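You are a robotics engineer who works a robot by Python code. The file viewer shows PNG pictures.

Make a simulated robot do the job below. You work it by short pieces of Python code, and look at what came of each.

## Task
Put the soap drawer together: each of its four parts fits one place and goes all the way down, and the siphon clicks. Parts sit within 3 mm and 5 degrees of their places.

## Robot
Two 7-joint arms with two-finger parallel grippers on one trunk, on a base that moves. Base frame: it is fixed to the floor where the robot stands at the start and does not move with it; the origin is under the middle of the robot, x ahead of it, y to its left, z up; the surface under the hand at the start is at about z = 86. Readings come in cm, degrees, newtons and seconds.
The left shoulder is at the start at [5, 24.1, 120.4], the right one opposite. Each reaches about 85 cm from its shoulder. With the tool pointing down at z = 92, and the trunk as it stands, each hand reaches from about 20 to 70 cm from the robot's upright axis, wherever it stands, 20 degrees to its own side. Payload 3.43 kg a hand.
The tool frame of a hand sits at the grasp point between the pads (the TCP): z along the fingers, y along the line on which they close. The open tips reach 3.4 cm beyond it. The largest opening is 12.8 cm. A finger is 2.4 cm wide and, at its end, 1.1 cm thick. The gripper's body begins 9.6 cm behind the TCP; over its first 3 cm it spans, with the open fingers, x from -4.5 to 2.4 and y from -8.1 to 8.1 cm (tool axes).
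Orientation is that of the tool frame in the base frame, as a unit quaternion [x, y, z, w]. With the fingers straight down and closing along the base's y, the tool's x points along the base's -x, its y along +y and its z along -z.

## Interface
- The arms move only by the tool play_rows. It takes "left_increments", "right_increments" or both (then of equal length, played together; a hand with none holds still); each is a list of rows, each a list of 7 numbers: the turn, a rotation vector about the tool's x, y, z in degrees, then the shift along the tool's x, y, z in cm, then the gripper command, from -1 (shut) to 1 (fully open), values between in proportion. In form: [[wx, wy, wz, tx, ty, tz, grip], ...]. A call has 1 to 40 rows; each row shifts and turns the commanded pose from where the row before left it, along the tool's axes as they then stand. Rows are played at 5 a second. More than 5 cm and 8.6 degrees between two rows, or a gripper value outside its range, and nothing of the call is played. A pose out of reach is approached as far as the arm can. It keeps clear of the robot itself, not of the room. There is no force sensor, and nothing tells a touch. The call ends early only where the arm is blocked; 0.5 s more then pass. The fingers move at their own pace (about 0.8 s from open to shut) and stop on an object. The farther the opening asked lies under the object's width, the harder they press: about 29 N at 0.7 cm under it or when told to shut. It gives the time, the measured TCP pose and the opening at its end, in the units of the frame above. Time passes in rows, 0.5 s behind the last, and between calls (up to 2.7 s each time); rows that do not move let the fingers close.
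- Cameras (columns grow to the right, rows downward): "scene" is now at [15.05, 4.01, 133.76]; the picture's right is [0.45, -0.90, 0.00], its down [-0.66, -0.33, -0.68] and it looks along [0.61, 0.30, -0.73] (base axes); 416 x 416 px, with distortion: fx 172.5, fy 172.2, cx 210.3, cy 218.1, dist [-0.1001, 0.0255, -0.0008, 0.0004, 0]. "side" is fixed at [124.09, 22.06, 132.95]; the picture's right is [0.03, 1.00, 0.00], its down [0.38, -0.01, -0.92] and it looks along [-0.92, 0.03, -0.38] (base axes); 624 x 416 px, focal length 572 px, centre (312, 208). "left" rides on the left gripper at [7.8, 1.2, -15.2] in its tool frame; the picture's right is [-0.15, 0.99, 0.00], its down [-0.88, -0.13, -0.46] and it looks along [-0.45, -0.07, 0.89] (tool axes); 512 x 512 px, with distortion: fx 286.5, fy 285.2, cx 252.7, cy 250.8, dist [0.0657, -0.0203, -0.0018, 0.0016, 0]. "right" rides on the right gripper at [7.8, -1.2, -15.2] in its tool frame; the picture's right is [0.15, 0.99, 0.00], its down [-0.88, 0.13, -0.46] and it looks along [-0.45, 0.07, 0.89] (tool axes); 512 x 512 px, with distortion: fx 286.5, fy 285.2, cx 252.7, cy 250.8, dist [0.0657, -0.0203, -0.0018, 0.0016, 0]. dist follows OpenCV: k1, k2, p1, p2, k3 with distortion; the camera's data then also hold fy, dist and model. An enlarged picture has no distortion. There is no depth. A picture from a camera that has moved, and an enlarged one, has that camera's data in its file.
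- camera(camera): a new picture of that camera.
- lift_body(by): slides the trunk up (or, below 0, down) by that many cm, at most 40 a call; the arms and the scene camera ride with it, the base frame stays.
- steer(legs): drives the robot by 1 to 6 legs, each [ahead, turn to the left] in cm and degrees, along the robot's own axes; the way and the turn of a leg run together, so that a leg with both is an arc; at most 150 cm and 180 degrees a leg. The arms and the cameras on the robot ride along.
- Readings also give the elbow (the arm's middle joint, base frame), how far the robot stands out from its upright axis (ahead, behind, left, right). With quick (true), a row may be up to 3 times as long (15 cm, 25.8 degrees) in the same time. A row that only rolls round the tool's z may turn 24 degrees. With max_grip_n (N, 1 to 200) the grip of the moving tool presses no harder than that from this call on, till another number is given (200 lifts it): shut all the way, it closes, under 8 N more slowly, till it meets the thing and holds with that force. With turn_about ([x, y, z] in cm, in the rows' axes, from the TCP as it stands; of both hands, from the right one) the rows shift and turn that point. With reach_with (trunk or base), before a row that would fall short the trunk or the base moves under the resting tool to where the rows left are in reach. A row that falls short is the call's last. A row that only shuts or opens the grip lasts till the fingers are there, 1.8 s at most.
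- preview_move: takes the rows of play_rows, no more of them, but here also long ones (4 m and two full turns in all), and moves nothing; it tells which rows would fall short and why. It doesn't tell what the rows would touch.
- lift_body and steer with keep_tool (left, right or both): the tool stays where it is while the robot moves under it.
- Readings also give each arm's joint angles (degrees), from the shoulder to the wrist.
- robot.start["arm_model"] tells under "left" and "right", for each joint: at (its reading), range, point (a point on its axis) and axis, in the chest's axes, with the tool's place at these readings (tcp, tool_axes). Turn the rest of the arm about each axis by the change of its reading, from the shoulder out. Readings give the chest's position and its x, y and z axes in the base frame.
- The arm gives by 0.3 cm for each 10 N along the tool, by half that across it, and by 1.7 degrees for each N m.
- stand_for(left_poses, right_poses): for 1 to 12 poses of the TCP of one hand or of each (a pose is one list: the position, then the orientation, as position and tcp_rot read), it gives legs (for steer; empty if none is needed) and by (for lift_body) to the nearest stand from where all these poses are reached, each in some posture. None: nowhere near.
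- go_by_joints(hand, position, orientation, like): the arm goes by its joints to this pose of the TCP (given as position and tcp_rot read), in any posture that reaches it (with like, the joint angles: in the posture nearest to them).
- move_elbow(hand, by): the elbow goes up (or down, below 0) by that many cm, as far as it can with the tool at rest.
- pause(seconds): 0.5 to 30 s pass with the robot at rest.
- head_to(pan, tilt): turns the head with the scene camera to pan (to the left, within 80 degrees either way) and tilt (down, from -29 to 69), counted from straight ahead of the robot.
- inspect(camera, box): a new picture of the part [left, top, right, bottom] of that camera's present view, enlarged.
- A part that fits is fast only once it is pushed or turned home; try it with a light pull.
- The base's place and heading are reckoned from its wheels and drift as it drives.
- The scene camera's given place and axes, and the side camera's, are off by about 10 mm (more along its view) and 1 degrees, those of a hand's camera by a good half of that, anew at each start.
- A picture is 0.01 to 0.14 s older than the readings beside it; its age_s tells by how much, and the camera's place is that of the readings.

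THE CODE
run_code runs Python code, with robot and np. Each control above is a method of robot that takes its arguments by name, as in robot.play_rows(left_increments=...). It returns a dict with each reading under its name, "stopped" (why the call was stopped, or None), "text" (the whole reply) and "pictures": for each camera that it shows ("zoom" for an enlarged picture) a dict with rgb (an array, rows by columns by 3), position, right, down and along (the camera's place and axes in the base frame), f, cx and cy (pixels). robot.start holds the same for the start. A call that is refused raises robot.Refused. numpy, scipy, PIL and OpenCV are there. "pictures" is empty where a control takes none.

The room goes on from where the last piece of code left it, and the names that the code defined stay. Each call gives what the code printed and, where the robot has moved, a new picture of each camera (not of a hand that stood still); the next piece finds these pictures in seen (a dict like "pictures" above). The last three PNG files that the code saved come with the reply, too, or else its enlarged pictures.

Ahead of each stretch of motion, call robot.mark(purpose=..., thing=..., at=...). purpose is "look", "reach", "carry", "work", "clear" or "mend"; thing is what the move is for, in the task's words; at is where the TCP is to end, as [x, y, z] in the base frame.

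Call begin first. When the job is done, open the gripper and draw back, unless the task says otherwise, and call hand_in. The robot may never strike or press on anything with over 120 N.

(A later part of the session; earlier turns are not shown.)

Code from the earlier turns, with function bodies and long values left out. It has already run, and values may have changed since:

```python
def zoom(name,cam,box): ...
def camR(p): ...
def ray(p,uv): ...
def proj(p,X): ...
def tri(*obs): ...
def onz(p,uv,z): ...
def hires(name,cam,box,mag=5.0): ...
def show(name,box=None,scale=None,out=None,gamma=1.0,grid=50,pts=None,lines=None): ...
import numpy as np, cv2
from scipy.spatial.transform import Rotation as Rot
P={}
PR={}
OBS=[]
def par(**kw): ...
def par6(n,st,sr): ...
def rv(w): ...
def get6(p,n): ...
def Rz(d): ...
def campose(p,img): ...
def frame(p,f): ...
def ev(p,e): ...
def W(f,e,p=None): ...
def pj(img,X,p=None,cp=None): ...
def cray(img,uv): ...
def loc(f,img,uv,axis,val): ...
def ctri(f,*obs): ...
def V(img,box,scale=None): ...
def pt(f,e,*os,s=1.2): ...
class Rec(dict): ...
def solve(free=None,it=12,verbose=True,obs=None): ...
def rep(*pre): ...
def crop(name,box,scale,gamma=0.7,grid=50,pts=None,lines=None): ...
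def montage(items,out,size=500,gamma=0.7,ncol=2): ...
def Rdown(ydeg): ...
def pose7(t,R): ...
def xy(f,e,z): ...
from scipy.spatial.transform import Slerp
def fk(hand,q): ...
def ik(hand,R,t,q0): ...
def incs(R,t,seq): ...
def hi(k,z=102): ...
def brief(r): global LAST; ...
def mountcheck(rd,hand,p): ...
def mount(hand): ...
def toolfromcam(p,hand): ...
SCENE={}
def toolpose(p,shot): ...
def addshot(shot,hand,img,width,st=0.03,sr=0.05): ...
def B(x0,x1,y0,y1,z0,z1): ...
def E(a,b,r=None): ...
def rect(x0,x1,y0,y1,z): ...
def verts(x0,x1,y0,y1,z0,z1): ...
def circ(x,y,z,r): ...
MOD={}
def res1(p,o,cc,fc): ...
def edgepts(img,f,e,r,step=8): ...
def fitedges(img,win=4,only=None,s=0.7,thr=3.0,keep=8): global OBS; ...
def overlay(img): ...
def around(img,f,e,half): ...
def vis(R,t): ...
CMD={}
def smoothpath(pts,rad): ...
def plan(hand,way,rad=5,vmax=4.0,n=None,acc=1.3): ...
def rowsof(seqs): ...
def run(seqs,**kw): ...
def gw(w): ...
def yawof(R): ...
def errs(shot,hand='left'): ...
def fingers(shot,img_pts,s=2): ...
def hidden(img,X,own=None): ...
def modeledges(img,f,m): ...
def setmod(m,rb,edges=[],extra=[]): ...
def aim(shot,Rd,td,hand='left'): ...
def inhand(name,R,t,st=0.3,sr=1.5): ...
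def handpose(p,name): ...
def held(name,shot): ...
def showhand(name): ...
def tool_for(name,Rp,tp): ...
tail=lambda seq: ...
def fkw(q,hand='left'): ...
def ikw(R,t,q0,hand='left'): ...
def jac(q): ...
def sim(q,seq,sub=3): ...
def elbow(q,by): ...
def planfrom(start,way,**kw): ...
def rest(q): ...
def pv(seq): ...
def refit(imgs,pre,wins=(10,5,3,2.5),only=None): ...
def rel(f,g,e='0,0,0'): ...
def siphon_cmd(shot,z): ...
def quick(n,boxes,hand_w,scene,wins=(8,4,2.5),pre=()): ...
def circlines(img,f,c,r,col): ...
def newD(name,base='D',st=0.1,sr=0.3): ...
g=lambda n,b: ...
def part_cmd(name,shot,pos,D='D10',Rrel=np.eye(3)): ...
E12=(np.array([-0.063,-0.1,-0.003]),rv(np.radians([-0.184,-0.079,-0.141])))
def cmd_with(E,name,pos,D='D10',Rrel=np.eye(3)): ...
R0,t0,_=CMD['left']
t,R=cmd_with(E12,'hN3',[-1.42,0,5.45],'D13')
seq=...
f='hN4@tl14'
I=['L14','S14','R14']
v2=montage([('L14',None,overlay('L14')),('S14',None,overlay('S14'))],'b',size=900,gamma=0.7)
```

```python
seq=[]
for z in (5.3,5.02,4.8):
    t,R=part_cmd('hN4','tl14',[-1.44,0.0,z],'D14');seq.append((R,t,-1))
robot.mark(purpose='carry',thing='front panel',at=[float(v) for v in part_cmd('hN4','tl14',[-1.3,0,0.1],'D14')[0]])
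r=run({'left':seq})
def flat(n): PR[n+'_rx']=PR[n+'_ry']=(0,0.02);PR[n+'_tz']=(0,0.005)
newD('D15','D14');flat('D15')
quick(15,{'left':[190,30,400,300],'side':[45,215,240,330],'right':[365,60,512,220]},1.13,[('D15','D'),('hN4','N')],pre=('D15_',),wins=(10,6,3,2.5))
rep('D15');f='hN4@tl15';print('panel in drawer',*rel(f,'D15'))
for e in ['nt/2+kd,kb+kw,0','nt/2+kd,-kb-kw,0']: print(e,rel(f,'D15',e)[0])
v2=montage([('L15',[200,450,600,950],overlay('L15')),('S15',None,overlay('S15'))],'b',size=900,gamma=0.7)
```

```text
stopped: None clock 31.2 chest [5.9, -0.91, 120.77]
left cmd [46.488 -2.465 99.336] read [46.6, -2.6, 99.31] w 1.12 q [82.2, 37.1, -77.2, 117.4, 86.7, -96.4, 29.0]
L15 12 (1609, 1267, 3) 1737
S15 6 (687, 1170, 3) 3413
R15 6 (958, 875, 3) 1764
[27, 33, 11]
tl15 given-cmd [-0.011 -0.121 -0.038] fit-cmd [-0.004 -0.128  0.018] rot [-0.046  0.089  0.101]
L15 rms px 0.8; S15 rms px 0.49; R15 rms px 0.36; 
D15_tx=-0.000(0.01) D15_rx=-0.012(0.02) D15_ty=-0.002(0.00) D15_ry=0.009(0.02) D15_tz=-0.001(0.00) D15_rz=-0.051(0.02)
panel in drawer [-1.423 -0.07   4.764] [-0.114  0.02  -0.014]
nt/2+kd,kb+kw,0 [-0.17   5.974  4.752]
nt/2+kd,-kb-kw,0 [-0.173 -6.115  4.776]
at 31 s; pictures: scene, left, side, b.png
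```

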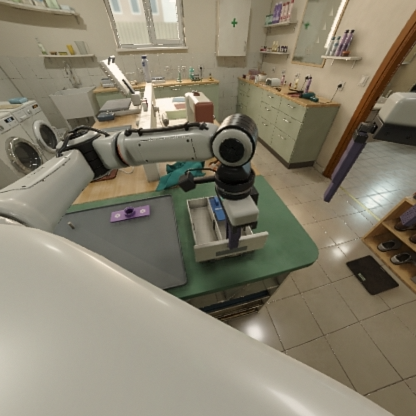

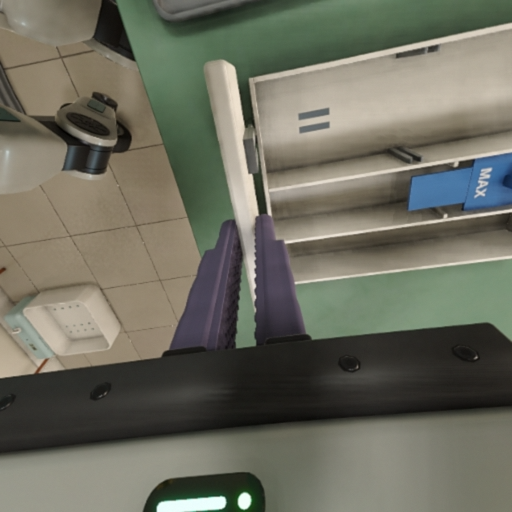

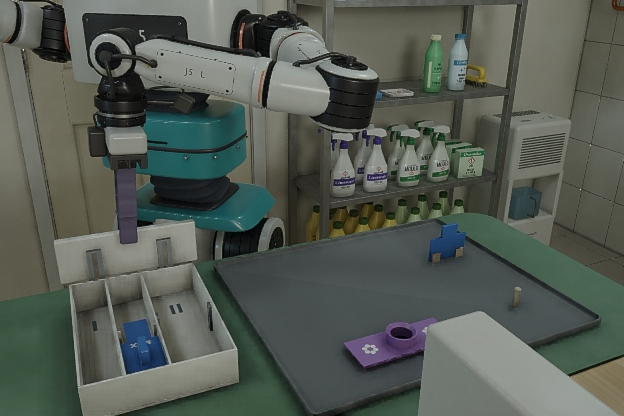

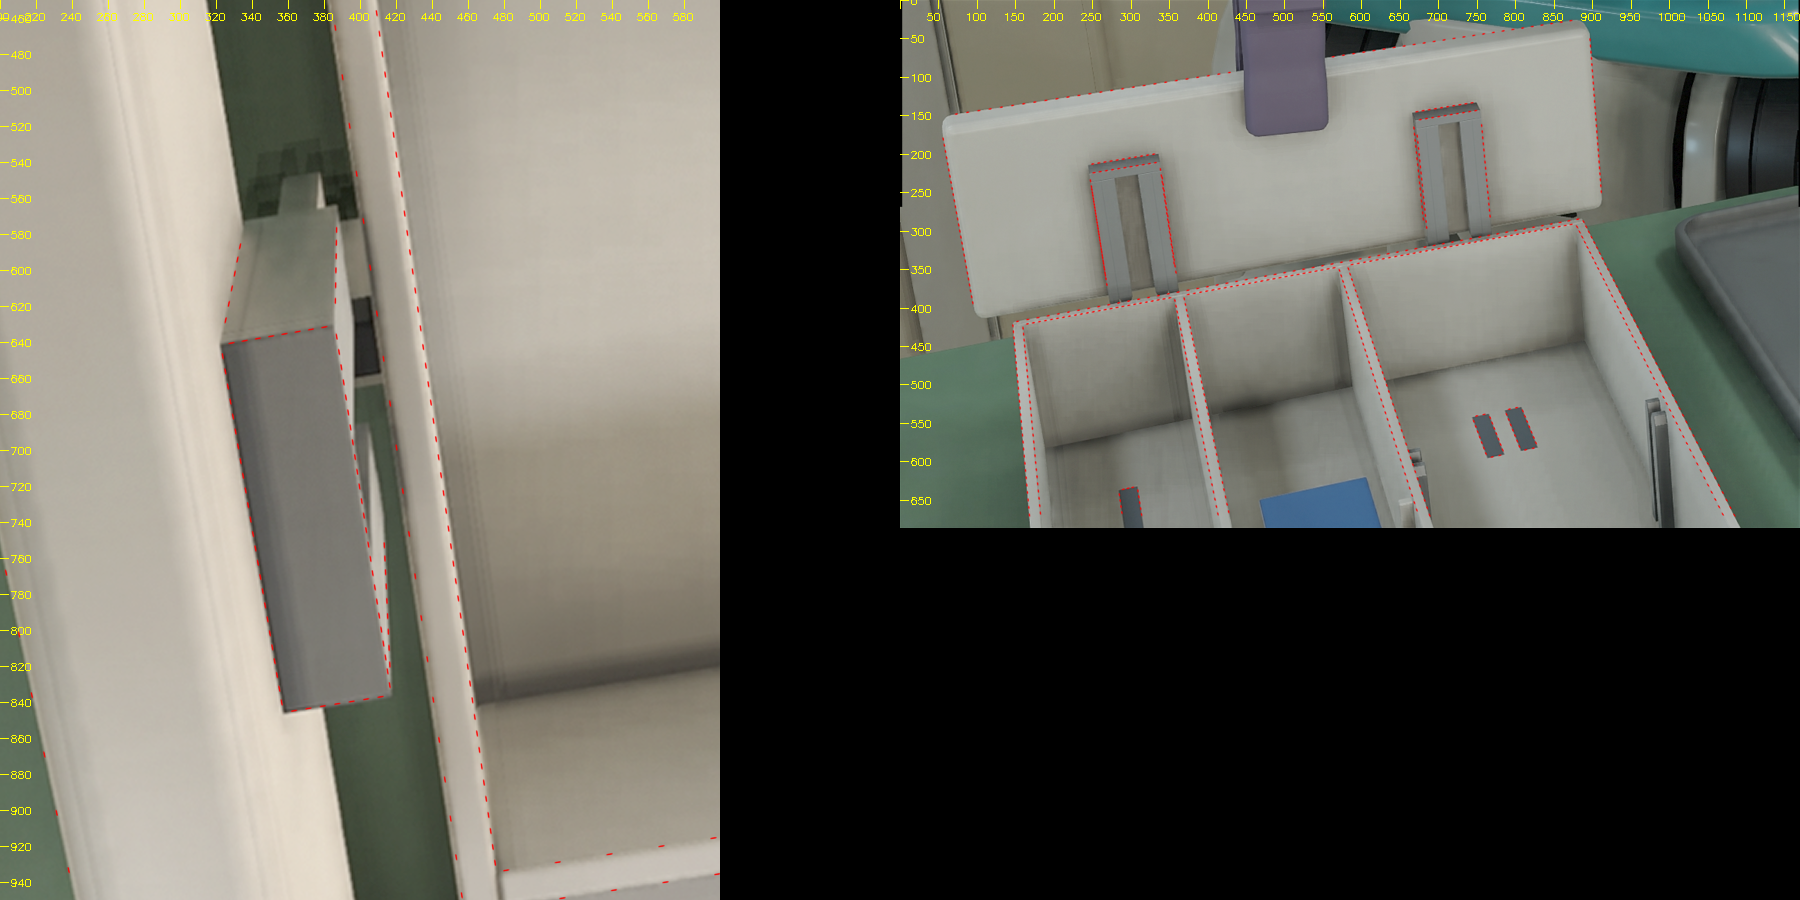

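```python
seq=[]
for a_,z in ((-1.30,4.76),(-1.30,4.6),(-1.30,4.3),(-1.30,3.95)):
    t,R=part_cmd('hN4','tl15',[a_,0.0,z],'D15');seq.append((R,t,-1))
r=run({'left':seq})
newD('D16','D15');flat('D16');inhand('hN5',*handpose(P,'hN4'),st=0.2,sr=1.5)
quick(16,{'left':[190,30,400,300],'side':[45,215,240,330]},1.13,[('D16','D'),('hN5','N')],pre=('D16_','hN5_'),wins=(10,6,3,2.5))
rep('D16','hN5');f='hN5@tl16';print('panel in drawer',*rel(f,'D16'))
v2=montage([('L16',[0,100,900,1000],overlay('L16')),('S16',None,overlay('S16'))],'b',size=900,gamma=0.7)
```

```text
stopped: None clock 32.3 chest [5.9, -0.92, 120.77]
left cmd [46.581 -2.372 98.522] read [46.61, -2.48, 98.57] w 1.12 q [81.3, 37.4, -77.8, 117.4, 85.6, -95.8, 28.6]
L16 12 (1609, 1267, 3) 1737
S16 6 (687, 1170, 3) 3413
[27, 34]
tl16 given-cmd [-0.071 -0.023  0.024] fit-cmd [-0.028 -0.119  0.029] rot [-0.053 -0.015  0.066]
L16 rms px 0.75; S16 rms px 0.49; 
D16_tx=-0.000(0.01) D16_rx=-0.011(0.02) D16_ty=-0.002(0.00) D16_ry=0.036(0.02) D16_tz=-0.000(0.00) D16_rz=-0.001(0.03)
hN5_tx=-0.006(0.01) hN5_rx=0.044(0.04) hN5_ty=0.005(0.00) hN5_ry=0.049(0.06) hN5_tz=-0.008(0.01) hN5_rz=-0.009(0.04)
panel in drawer [-1.314  0.017  3.945] [ 0.01  -0.081 -0.044]
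at 32 s; pictures: scene, left, side, b.png
```

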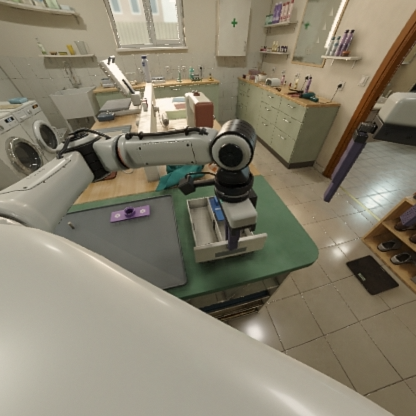

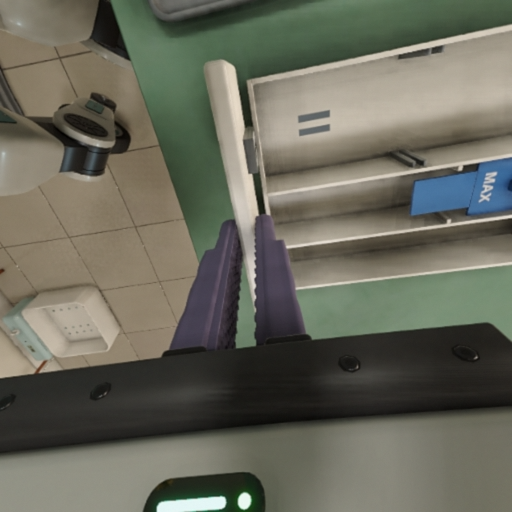

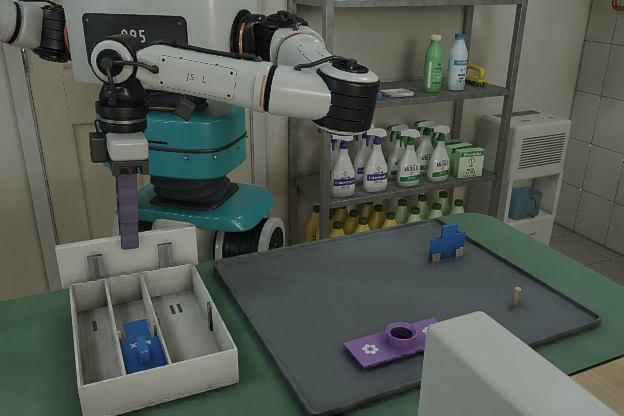

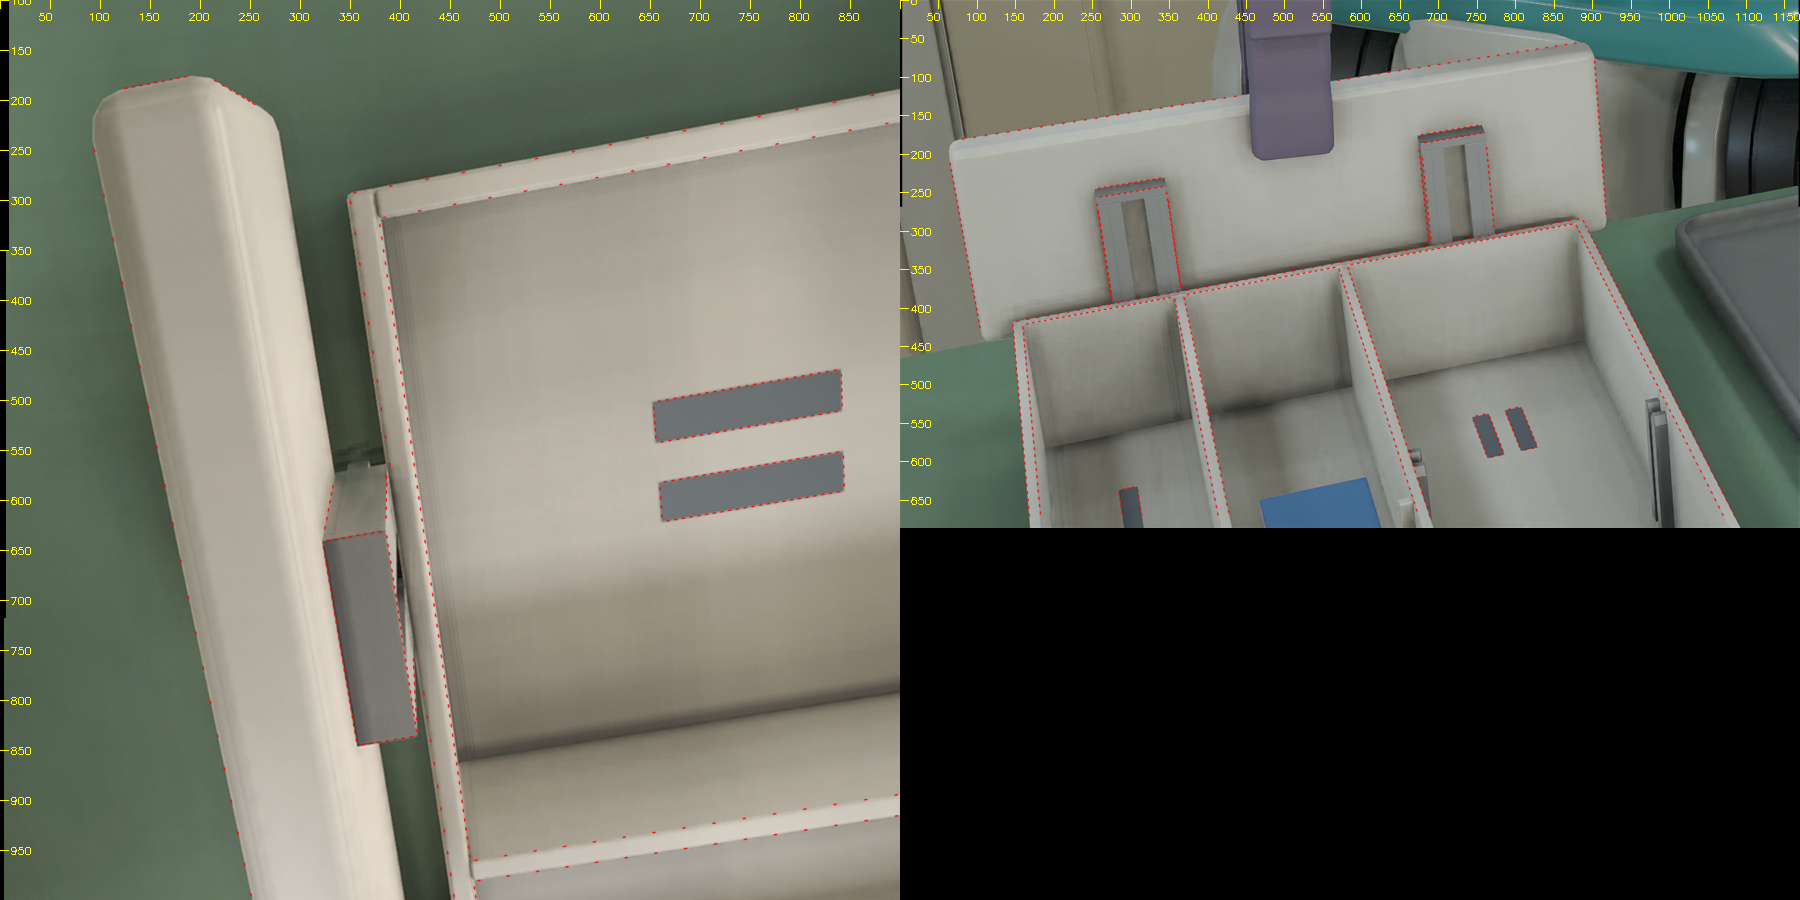

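```python
seq=[]
for z in (3.5,2.7,1.8,1.0,0.45,0.1,-0.15):
    t,R=part_cmd('hN5','tl16',[-1.305,0.0,z],'D16');seq.append((R,t,-1))
r=run({'left':seq})
newD('D17','D16');flat('D17');inhand('hN6',*handpose(P,'hN5'),st=0.2,sr=1.5)
quick(17,{'left':[190,30,400,300],'side':[45,235,240,330],'scene':[183,188,275,275],'right':[365,90,512,220]},1.13,[('D17','D'),('hN6','N')],pre=('D17_','hN6_'),wins=(10,6,3,2.5))
rep('D17','hN6');f='hN6@tl17';print('panel in drawer',*rel(f,'D17'))
v2=montage([('L17',[0,100,900,1000],overlay('L17')),('S17',None,overlay('S17')),('H17',None,overlay('H17')),('R17',None,overlay('R17'))],'b',size=800,gamma=0.7)
```

```text
stopped: None clock 34.0 chest [5.85, -0.92, 120.78]
left cmd [46.602 -2.381 94.427] read [46.49, -2.45, 94.75] w 1.12 q [77.1, 37.8, -80.6, 117.3, 80.2, -92.4, 27.9]
L17 12 (1609, 1267, 3) 1737
S17 6 (568, 1170, 3) 3413
H17 4 (523, 552, 3) 1008
R17 4 (779, 868, 3) 1751
[20, 27, 12, 14]
tl17 given-cmd [ 0.063 -0.048  0.329] fit-cmd [-0.018 -0.065  0.267] rot [-0.048 -0.172  0.116]
L17 rms px 0.71; S17 rms px 0.53; H17 rms px 0.45; R17 rms px 0.28; 
D17_tx=0.014(0.01) D17_rx=-0.013(0.02) D17_ty=0.005(0.00) D17_ry=-0.008(0.02) D17_tz=0.003(0.00) D17_rz=-0.031(0.02)
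hN6_tx=-0.008(0.01) hN6_rx=0.071(0.05) hN6_ty=0.007(0.00) hN6_ry=0.084(0.07) hN6_tz=0.015(0.01) hN6_rz=0.000(0.03)
panel in drawer [-1.275  0.034  0.102] [ 0.031 -0.056  0.081]
at 34 s; pictures: scene, left, side, b.png
```

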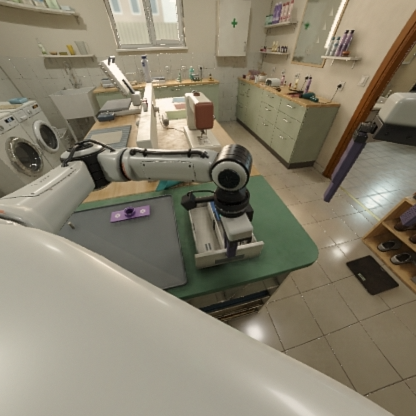

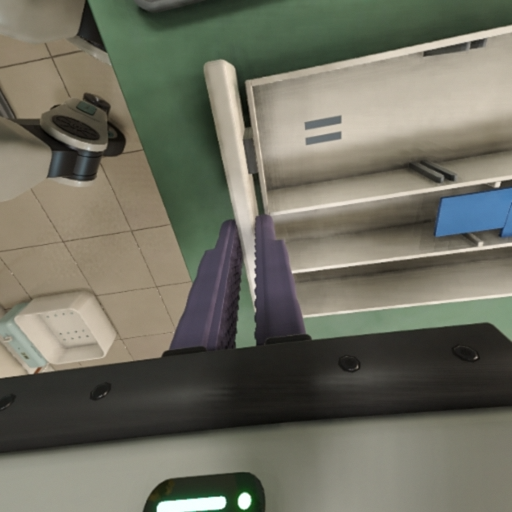

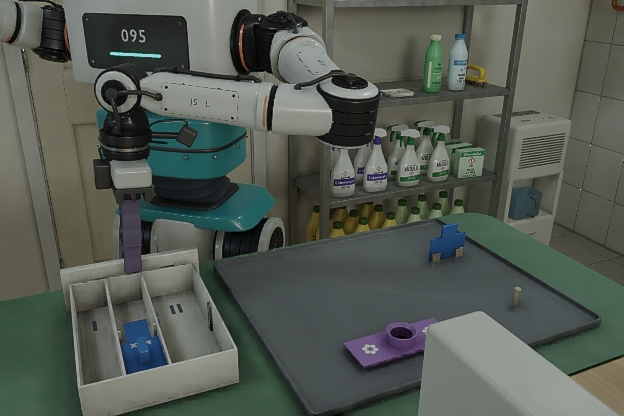

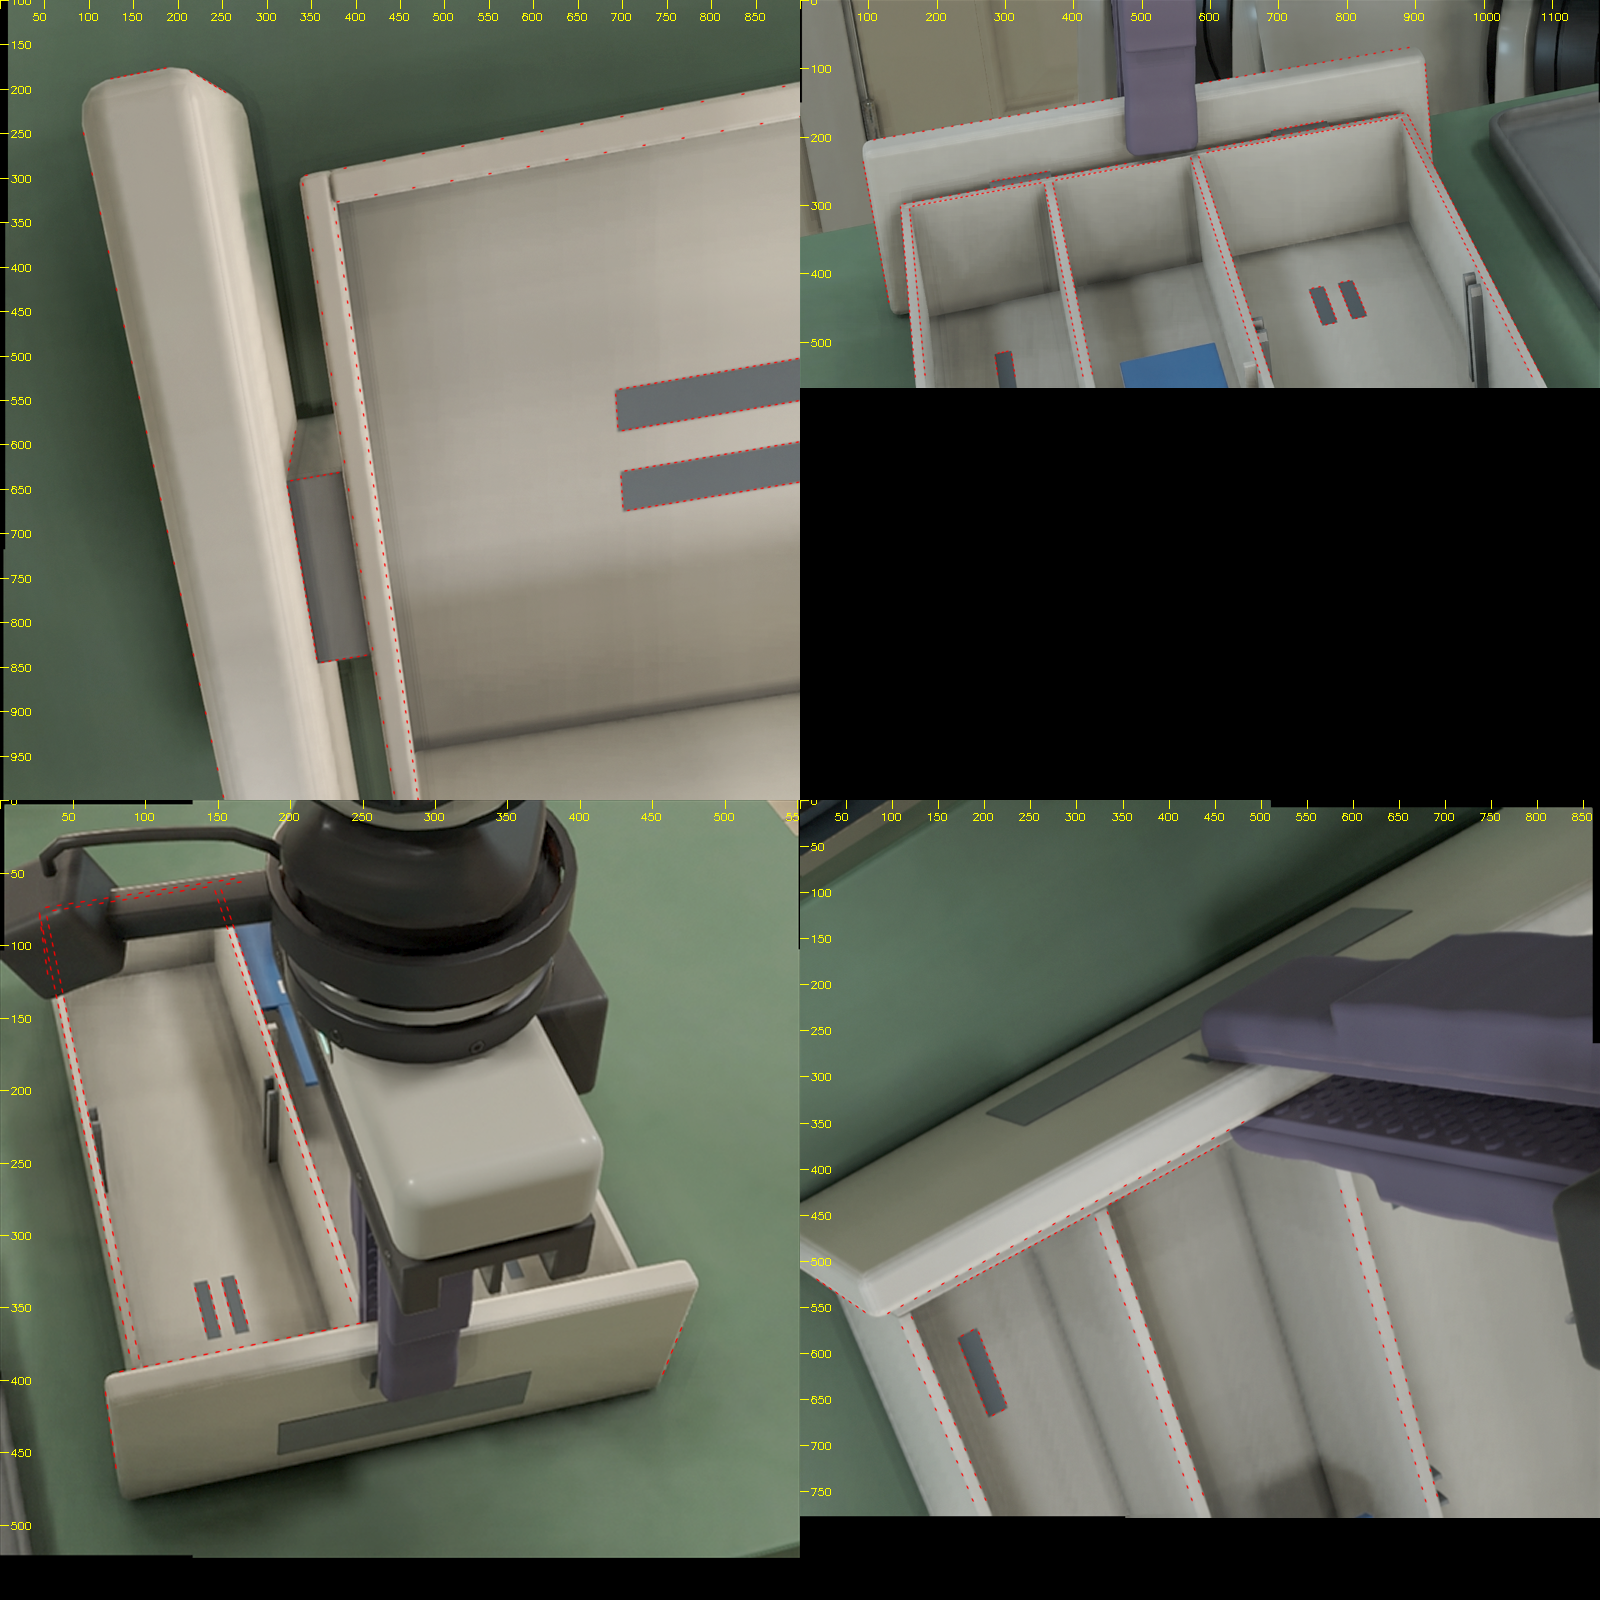

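```python
R17,t17,_=CMD['left'];tl=t17+[0,0,0.25]
robot.mark(purpose='clear',thing='front panel',at=[float(v) for v in tl+[0,0,3]])
r=run({'left':[(R17,tl,-1),(R17,tl,gw(2.8))]})
RV=Rdown(P['Vyaw']);tV=W('V','0,0,vh');tV[2]=98.2
seq=plan('left',[(np.r_[tl[:2],100.0],R17,gw(3.4)),(np.array([49,31,101.0]),RV,gw(4.0)),(np.r_[tV[:2],100.5],RV,gw(4.5)),(tV,RV,gw(4.5))],rad=[3,14,2.2],acc=0.9,vmax=4.2)
Cx=np.array(LAST['chest axes']).T;Cp=np.array(LAST['chest position'])
print(len(seq),tV,pv(seq+[(RV,tV-[0,0,4],0)]));o=sim(LAST['left_joint angles'],seq);print(np.c_[[s[1] for s in seq],o].round())
```

```text
stopped: None clock 34.9 chest [5.89, -0.92, 120.77]
left cmd [46.602 -2.381 94.677] read [46.49, -2.45, 94.74] w 2.84 q [77.2, 37.8, -80.6, 117.4, 80.2, -92.4, 28.0]
19 [35.539 48.943 98.2  ] every row is in reach
[[ 47.  -2.  95.  78.  38. -80. 117.  81. -93.  28.   0.]
 [ 47.  -2.  97.  79.  38. -79. 117.  83. -94.  28.   0.]
 [ 47.  -2.  99.  81.  38. -77. 118.  86. -96.  28.   0.]
 [ 47.   1. 100.  82.  44. -75. 121.  89. -98.  26.   0.]
 [ 47.   5. 100.  82.  52. -74. 124.  90. -98.  22.   0.]
 [ 47.   9. 100.  81.  60. -73. 127.  91. -98.  17.   0.]
 [ 48.  13. 100.  80.  68. -72. 129.  93. -97.  11.   0.]
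 [ 48.  18. 101.  80.  76. -72. 129.  94. -97.   3.   0.]
 [ 48.  22. 101.  79.  84. -71. 129.  95. -96.  -4.   0.]
 [ 48.  26. 101.  79.  92. -71. 128.  95. -95. -12.   0.]
 [ 47.  30. 101.  79. 100. -72. 128.  96. -94. -20.   0.]
 [ 46.  34. 101.  79. 107. -73. 127.  96. -93. -28.   0.]
 [ 44.  38. 101.  79. 115. -75. 126.  97. -91. -37.   0.]
 [ 41.  41. 101.  80. 123. -77. 126.  97. -90. -45.   0.]
 [ 39.  44. 101.  81. 129. -79. 125.  97. -90. -53.   0.]
 [ 37.  47. 101.  81. 134. -80. 123.  97. -90. -59.   0.]
 [ 36.  49. 100.  82. 136. -82. 121.  96. -88. -63.   0.]
 [ 36.  49.  99.  82. 137. -85. 121.  95. -87. -64.   0.]
 [ 36.  49.  98.  82. 137. -86. 121.  94. -86. -64.   0.]]
at 35 s; pictures: scene, left, side
```

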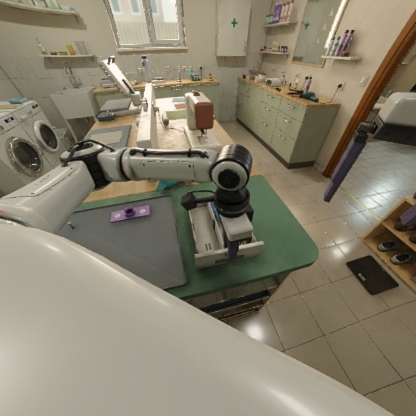

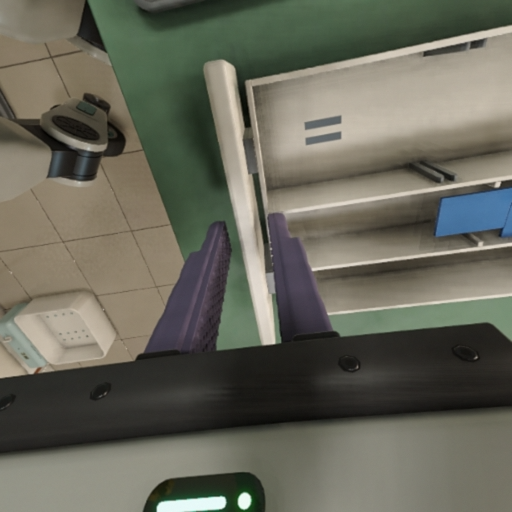

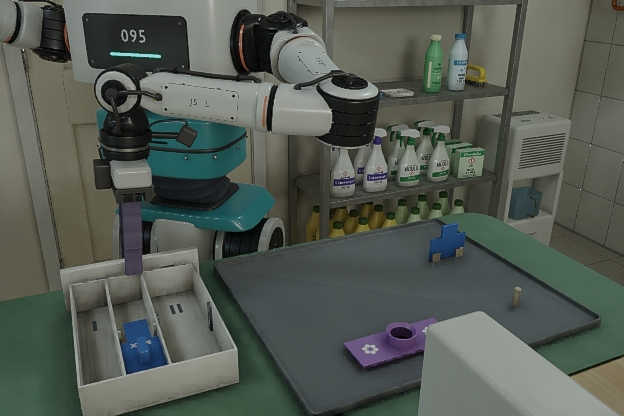

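```python
robot.mark(purpose='reach',thing='divider',at=[float(v) for v in tV])
r=run({'left':seq})
hires('L18','left',[170,130,330,290],mag=6);hires('S18','side',[405,180,505,270],mag=6)
addshot('tl18','left','L18',4.5,st=0.06);errs('tl18')
for i in ['L18','S18']: SCENE[i]=[('V','V'),('tl18','hand')]
v1=montage([('L18',None,overlay('L18')),('S18',None,overlay('S18'))],'a',size=950,gamma=0.7)
```

```text
stopped: None clock 39.3 chest [6.0, -0.81, 120.46]
left cmd [35.539 48.943 98.2  ] read [35.58, 48.86, 98.19] w 4.52 q [81.4, 137.0, -85.3, 121.5, 94.9, -85.6, -64.4]
L18 9 (956, 959, 3) 1716
S18 2 (538, 627, 3) 3413
tl18 given-cmd [ 0.132 -0.043 -0.087] fit-cmd [ 0.132 -0.043 -0.087] rot [-0.223 -0.098 -0.206]
at 39 s; pictures: scene, left, side, a.png
```

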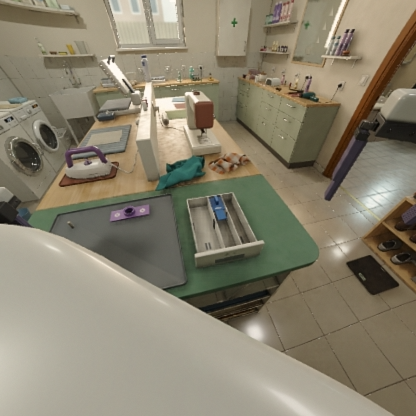

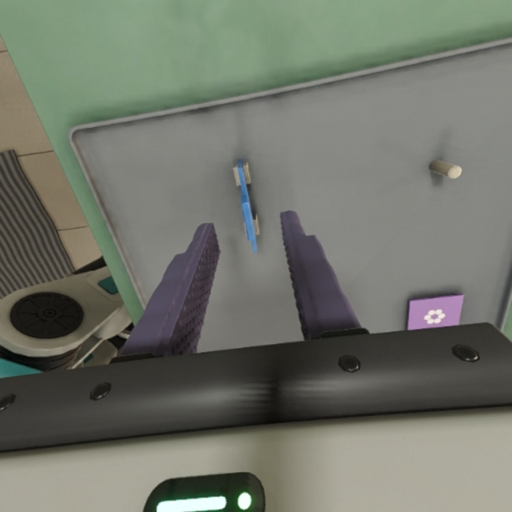

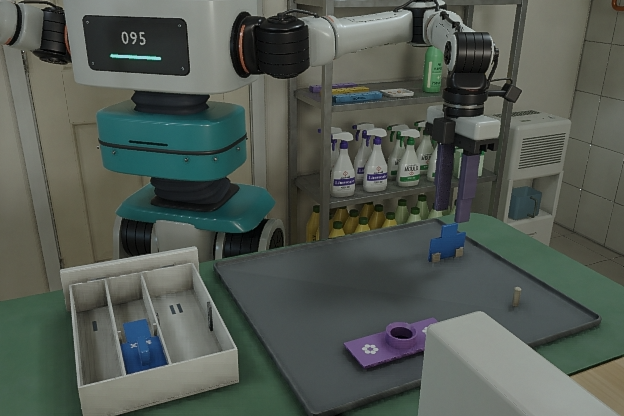

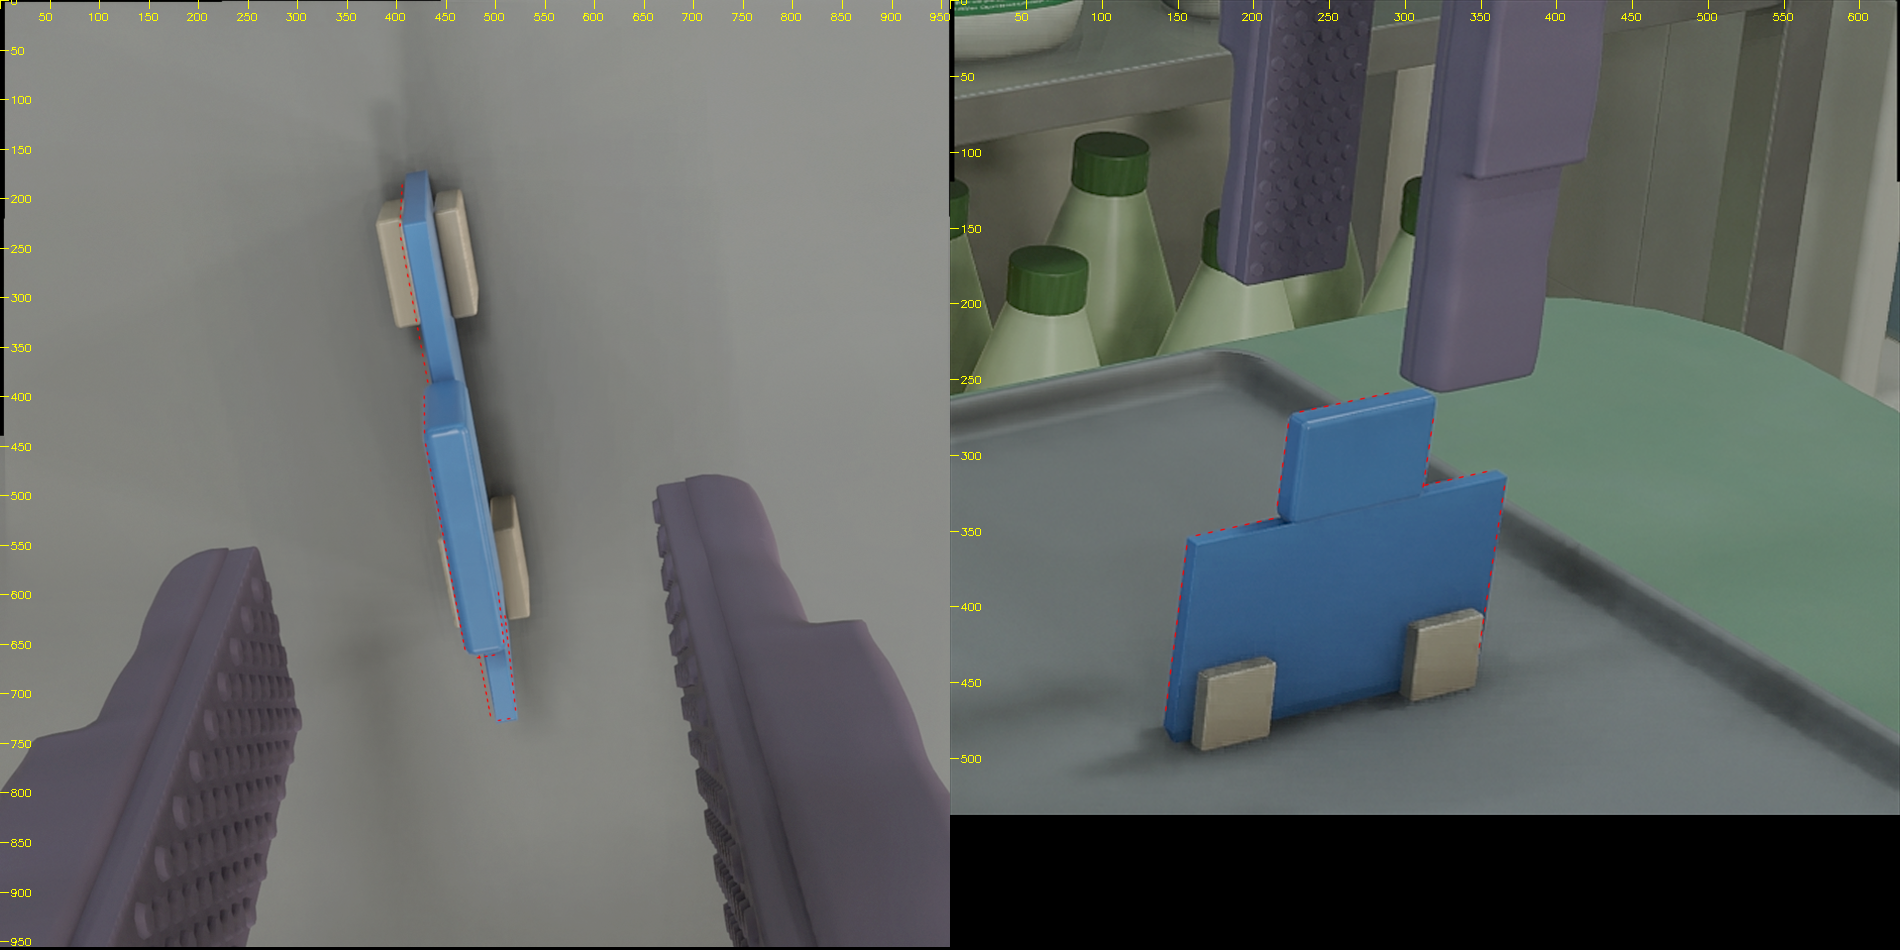

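```python
OBS[:]=[o for o in OBS if not(o['f']=='V' and (o.get('auto') or o['img'][0]=='H'))]
pt('V','-vt/2,vW/2,vH',v1(402,225),s=1.5);pt('V','vt/2,vW/2,vH',v1(427,221),s=1.5);pt('V','-vt/2,-vW/2,vH',v1(495,722),s=1.5);pt('V','vt/2,-vW/2,vH',v1(517,719),s=1.5)
pt('V','-vtt/2,vw/2,vh',v1(425,432),s=2);pt('V','vtt/2,vw/2,vh',v1(467,425),s=2);pt('V','-vtt/2,-vw/2,vh',v1(468,657),s=2);pt('V','vtt/2,-vw/2,vh',v1(506,651),s=2)
fingers('tl18',{(1,1):[v1(658,485),v1(1400,378) if 0 else v1(658,485)][:1],(1,-1):[v1(258,547),v1(1345,266)],(-1,-1):[v1(1246,286)],(-1,1):[v1(1401,379)]},s=2.5)
PR['vt']=(0.3,0.02);P['vt']=0.3;PR['vtt']=(0.5,0.05);PR['Vry']=(0,3.)
MOD['V']['edges']=[E(f'{x},{a},vH',f'{x},{b},vH') for x in () for a,b in ()]
IV=['L18','S18','L0','S0','S4']
fv=lambda k:k.startswith(('V','v','tl18_'))
solve(free=fv,obs=[o for o in OBS if o['f']=='V' or o['img'] in('L18','S18')],verbose=False)
for w in (3,2.5,2.5):
    for i in IV: fitedges(i,win=w,only=['V'])
    solve(free=fv,obs=[o for o in OBS if o['f']=='V' or o['img'] in('L18','S18')],verbose=w==3)
rep('V','v','tl18');errs('tl18')
R1,t1=toolpose(P,'tl18');print('tab in tool',(W('V','0,0,vh-0.9')-t1)@R1,yawof(R1))
v1=montage([('L18',[300,130,650,760],overlay('L18')),('S18',[110,230,400,520],overlay('S18'))],'a',size=950,gamma=0.7)
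print([loc('V',*v1(*p),0,0.15) for p in [(0,0)]][:0])
v4=montage([('S18',[130,450,190,510]),('L5',[1600,320,1800,520]),('L13',[1130,720,1270,860]),('L12',[1130,670,1370,830])],'b',size=650,gamma=0.7)
```

```text
rms 0.5790327503453737 n 312
   2.6 L0 V [[(vt/2)-er,(-vW/2)+er,(0.3)+er],[(vt/2)-er,(-vW/2)+er,(vH)- [-2.  -2.1]
   2.1 L18 V [[(-vtt/2)+vr,(-vw/2)+vr,(vh)-vr],[(vtt/2)-vr,(-vw/2)+vr,(vh [-1.5 -1.5]
   2.0 L18 V [[(-vt/2)+er,(-vW/2)+er,(vH)-er],[(vt/2)-er,(-vW/2)+er,(vH)- [1.5 1.4]
   1.5 L0 V [[(vtt/2)-vr,(-vw/2)+vr,(vH)+vr],[(vtt/2)-vr,(-vw/2)+vr,(vh) [1.2 1.1]
   1.0 L18 V -vtt/2,vw/2,vh [-2.9  0.7]
   1.0 L0 V -vt/2,-vW/2,0 [-2.6 -3.2]
Vx=35.274(0.01) Vy=48.856(0.01) Vyaw=22.977(0.06) Vrx=0.181(0.08) Vry=2.449(0.07)
vW=7.348(0.01) vH=4.300(0.01) vt=0.331(0.01) vw=3.123(0.02) vh=6.459(0.01) vtt=0.589(0.01) vr=0.101(0.02)
tl18_tx=-0.024(0.01) tl18_rx=-0.004(0.05) tl18_ty=-0.031(0.01) tl18_ry=0.006(0.05) tl18_tz=0.022(0.03) tl18_rz=0.052(0.05)
tl18 given-cmd [ 0.132 -0.043 -0.087] fit-cmd [ 0.113 -0.077 -0.109] rot [-0.215 -0.099 -0.257]
tab in tool [ 0.145 -0.117  6.015] 22.62409477882629
[]
at 39 s; pictures: a.png, b.png
```

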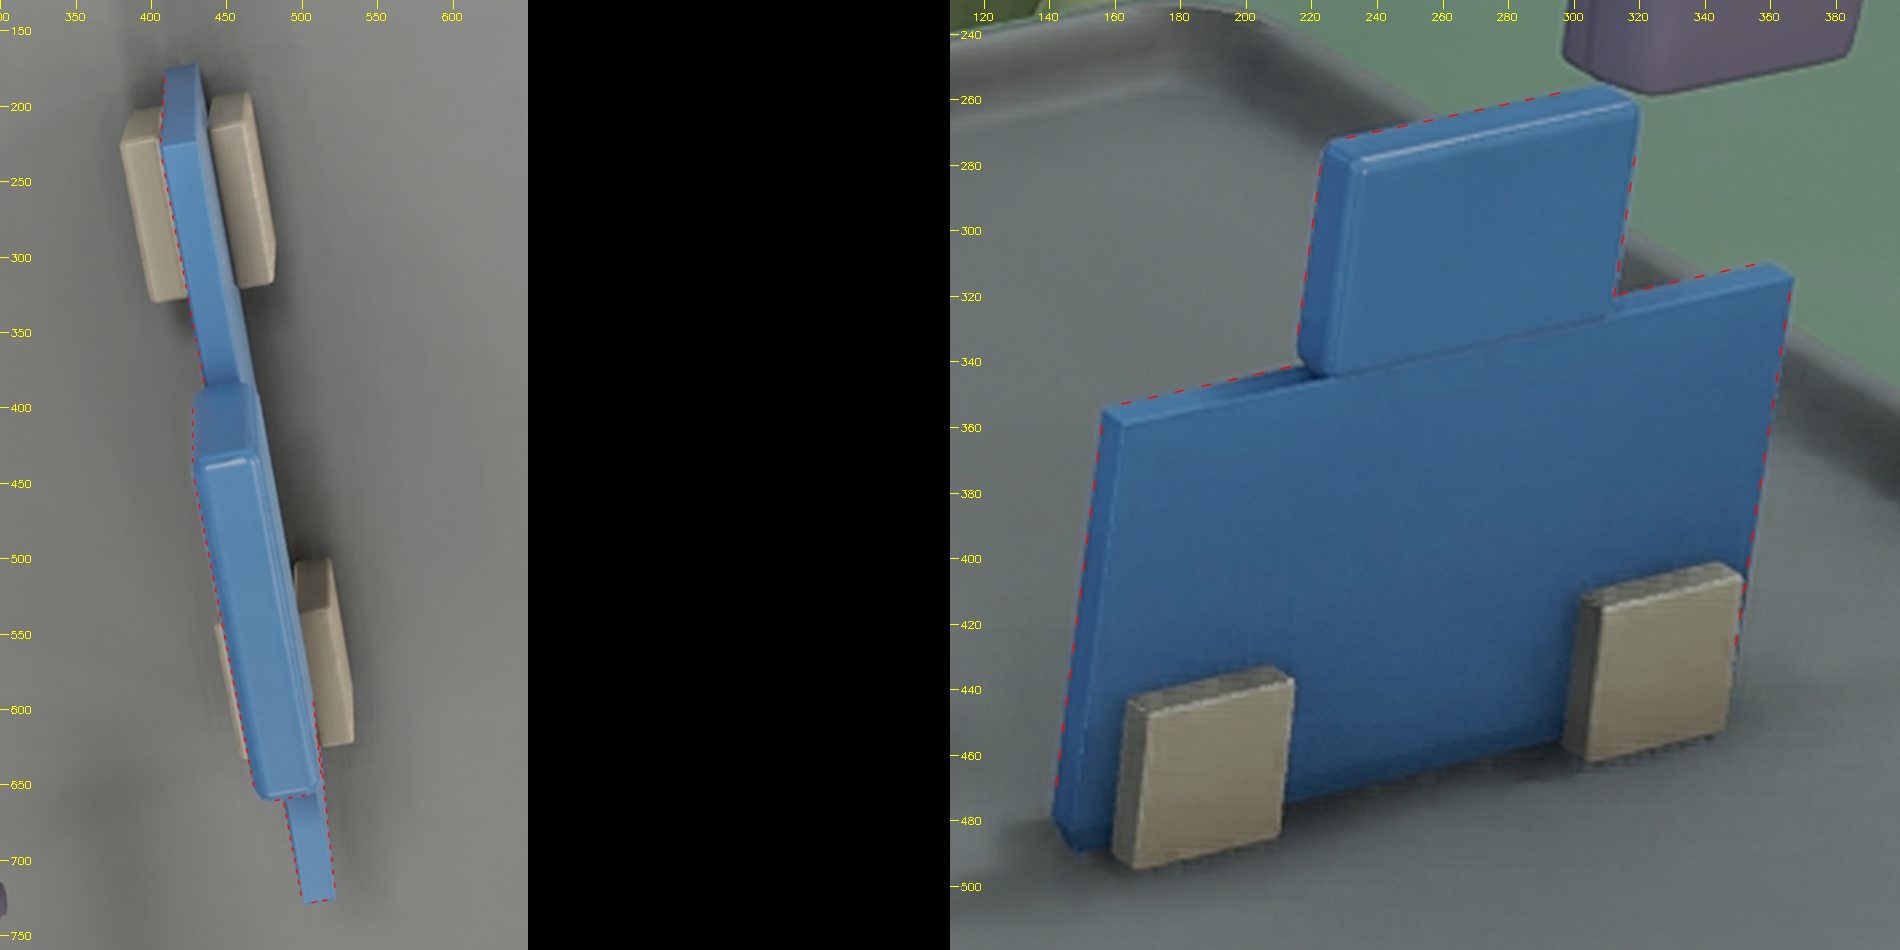

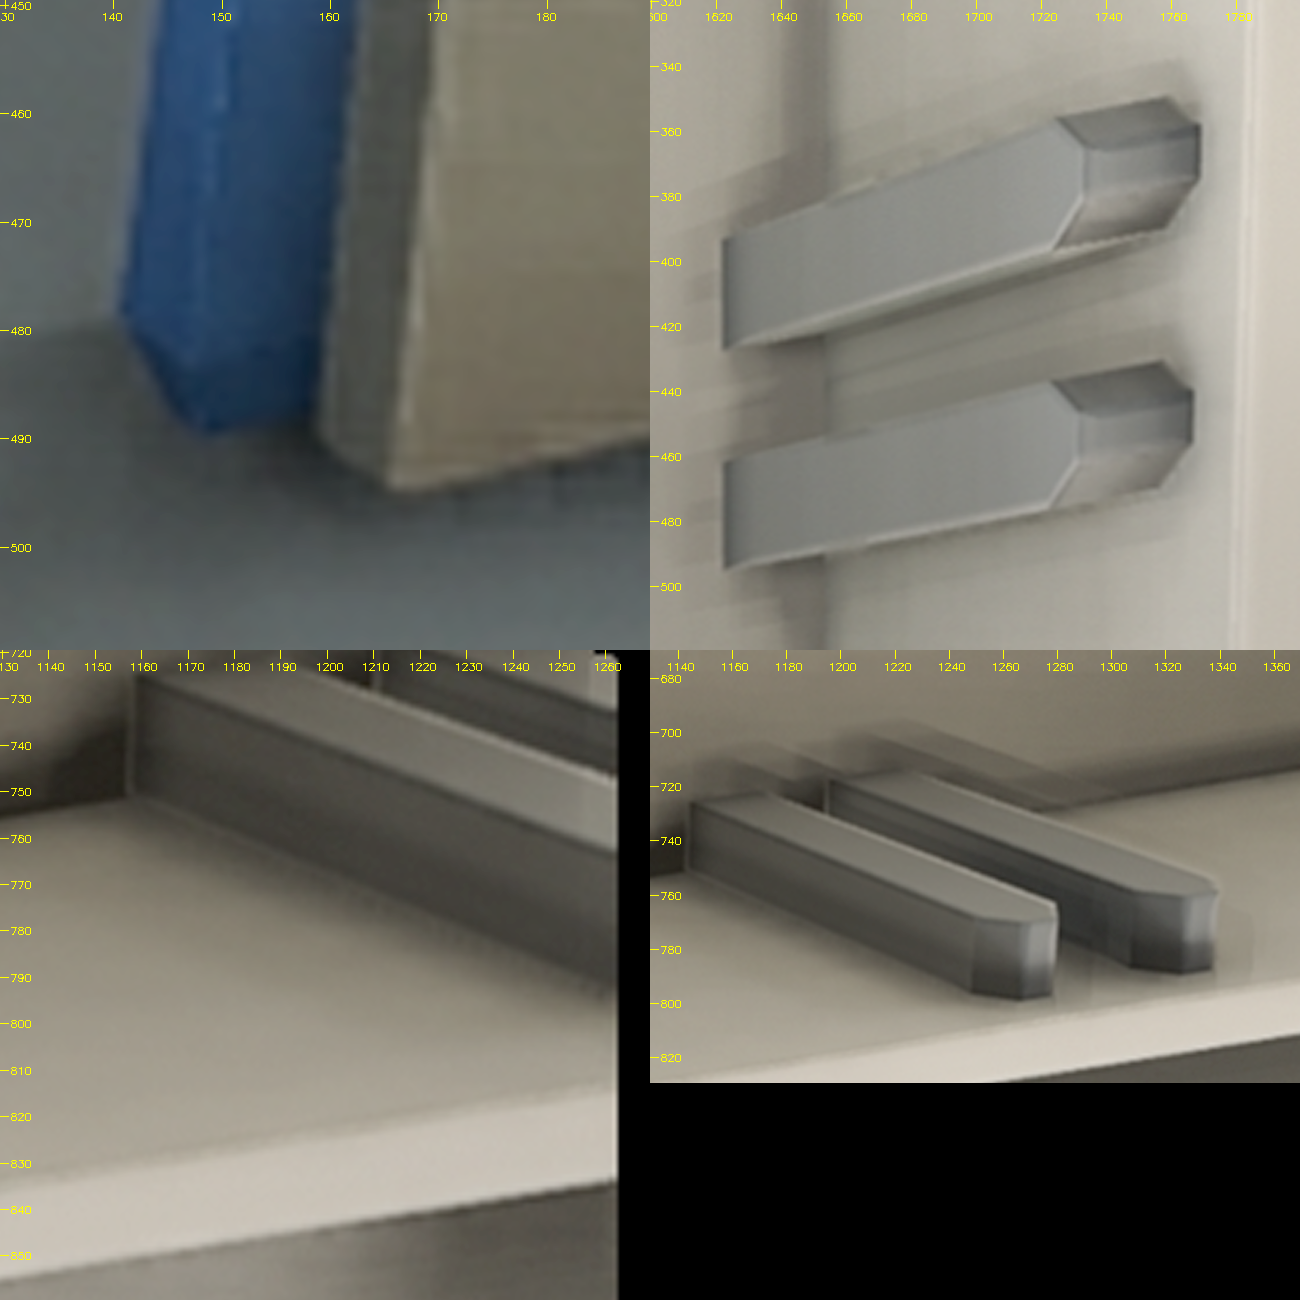

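```python
bw=P['dW']/2-P['dt']
print('wall side',[loc('D',*v4(*p),1,bw) for p in [(1170,96),(1200,124),(1200,178),(1166,228),(1163,360),(1193,391),(1193,443),(1158,487)]])
print('floor',[loc('D',*v4(*p),2,0.33) for p in [(722,239),(722,349),(724,462),(724,568)]])
bw2=P['db2']+P['dt']/2
print('other wall',[loc('D10',*v4(*p),1,bw2) for p in [(971,993),(1020,1000),(1052,996),(1131,966),(1180,973),(1212,969)]])
print('comp II',bw2,bw,(bw+bw2)/2,bw-bw2)
RV=Rdown(P['Vyaw']);tg=W('V','0.05,0,0')+[0,0,P['vH']+0.4+3.38]
t,R=aim('tl18',RV,tg);print(t)
seq=plan('left',[(t,R,gw(2.4))],vmax=1.6,acc=0.8)+[(R,t,-1.)]
robot.mark(purpose='reach',thing='divider',at=[float(v) for v in t])
r=run({'left':seq})
```

```text
wall side [array([11.378,  8.709,  4.213]), array([11.493,  8.709,  4.501]), array([11.654,  8.709,  4.514]), array([11.773,  8.709,  4.203]), array([12.176,  8.709,  4.202]), array([12.294,  8.709,  4.497]), array([12.454,  8.709,  4.509]), array([12.57 ,  8.709,  4.181])]
floor [array([11.373,  8.312,  0.33 ]), array([11.764,  8.308,  0.33 ]), array([12.174,  8.313,  0.33 ]), array([12.562,  8.31 ,  0.33 ])]
other wall [array([11.391,  1.197,  4.199]), array([11.512,  1.197,  4.494]), array([11.661,  1.197,  4.518]), array([12.208,  1.197,  4.183]), array([12.319,  1.197,  4.478]), array([12.467,  1.197,  4.502])]
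comp II 1.1969501279915487 8.708899971846737 4.952925049919143 7.511949843855188
[35.207 48.953 94.707]
stopped: None clock 41.3 chest [6.01, -0.81, 120.46]
left cmd [35.207 48.953 94.707] read [35.22, 48.83, 94.58] w 0.47 q [81.2, 136.7, -92.3, 122.2, 90.6, -79.6, -63.2]
at 41 s; pictures: scene, left, side
```

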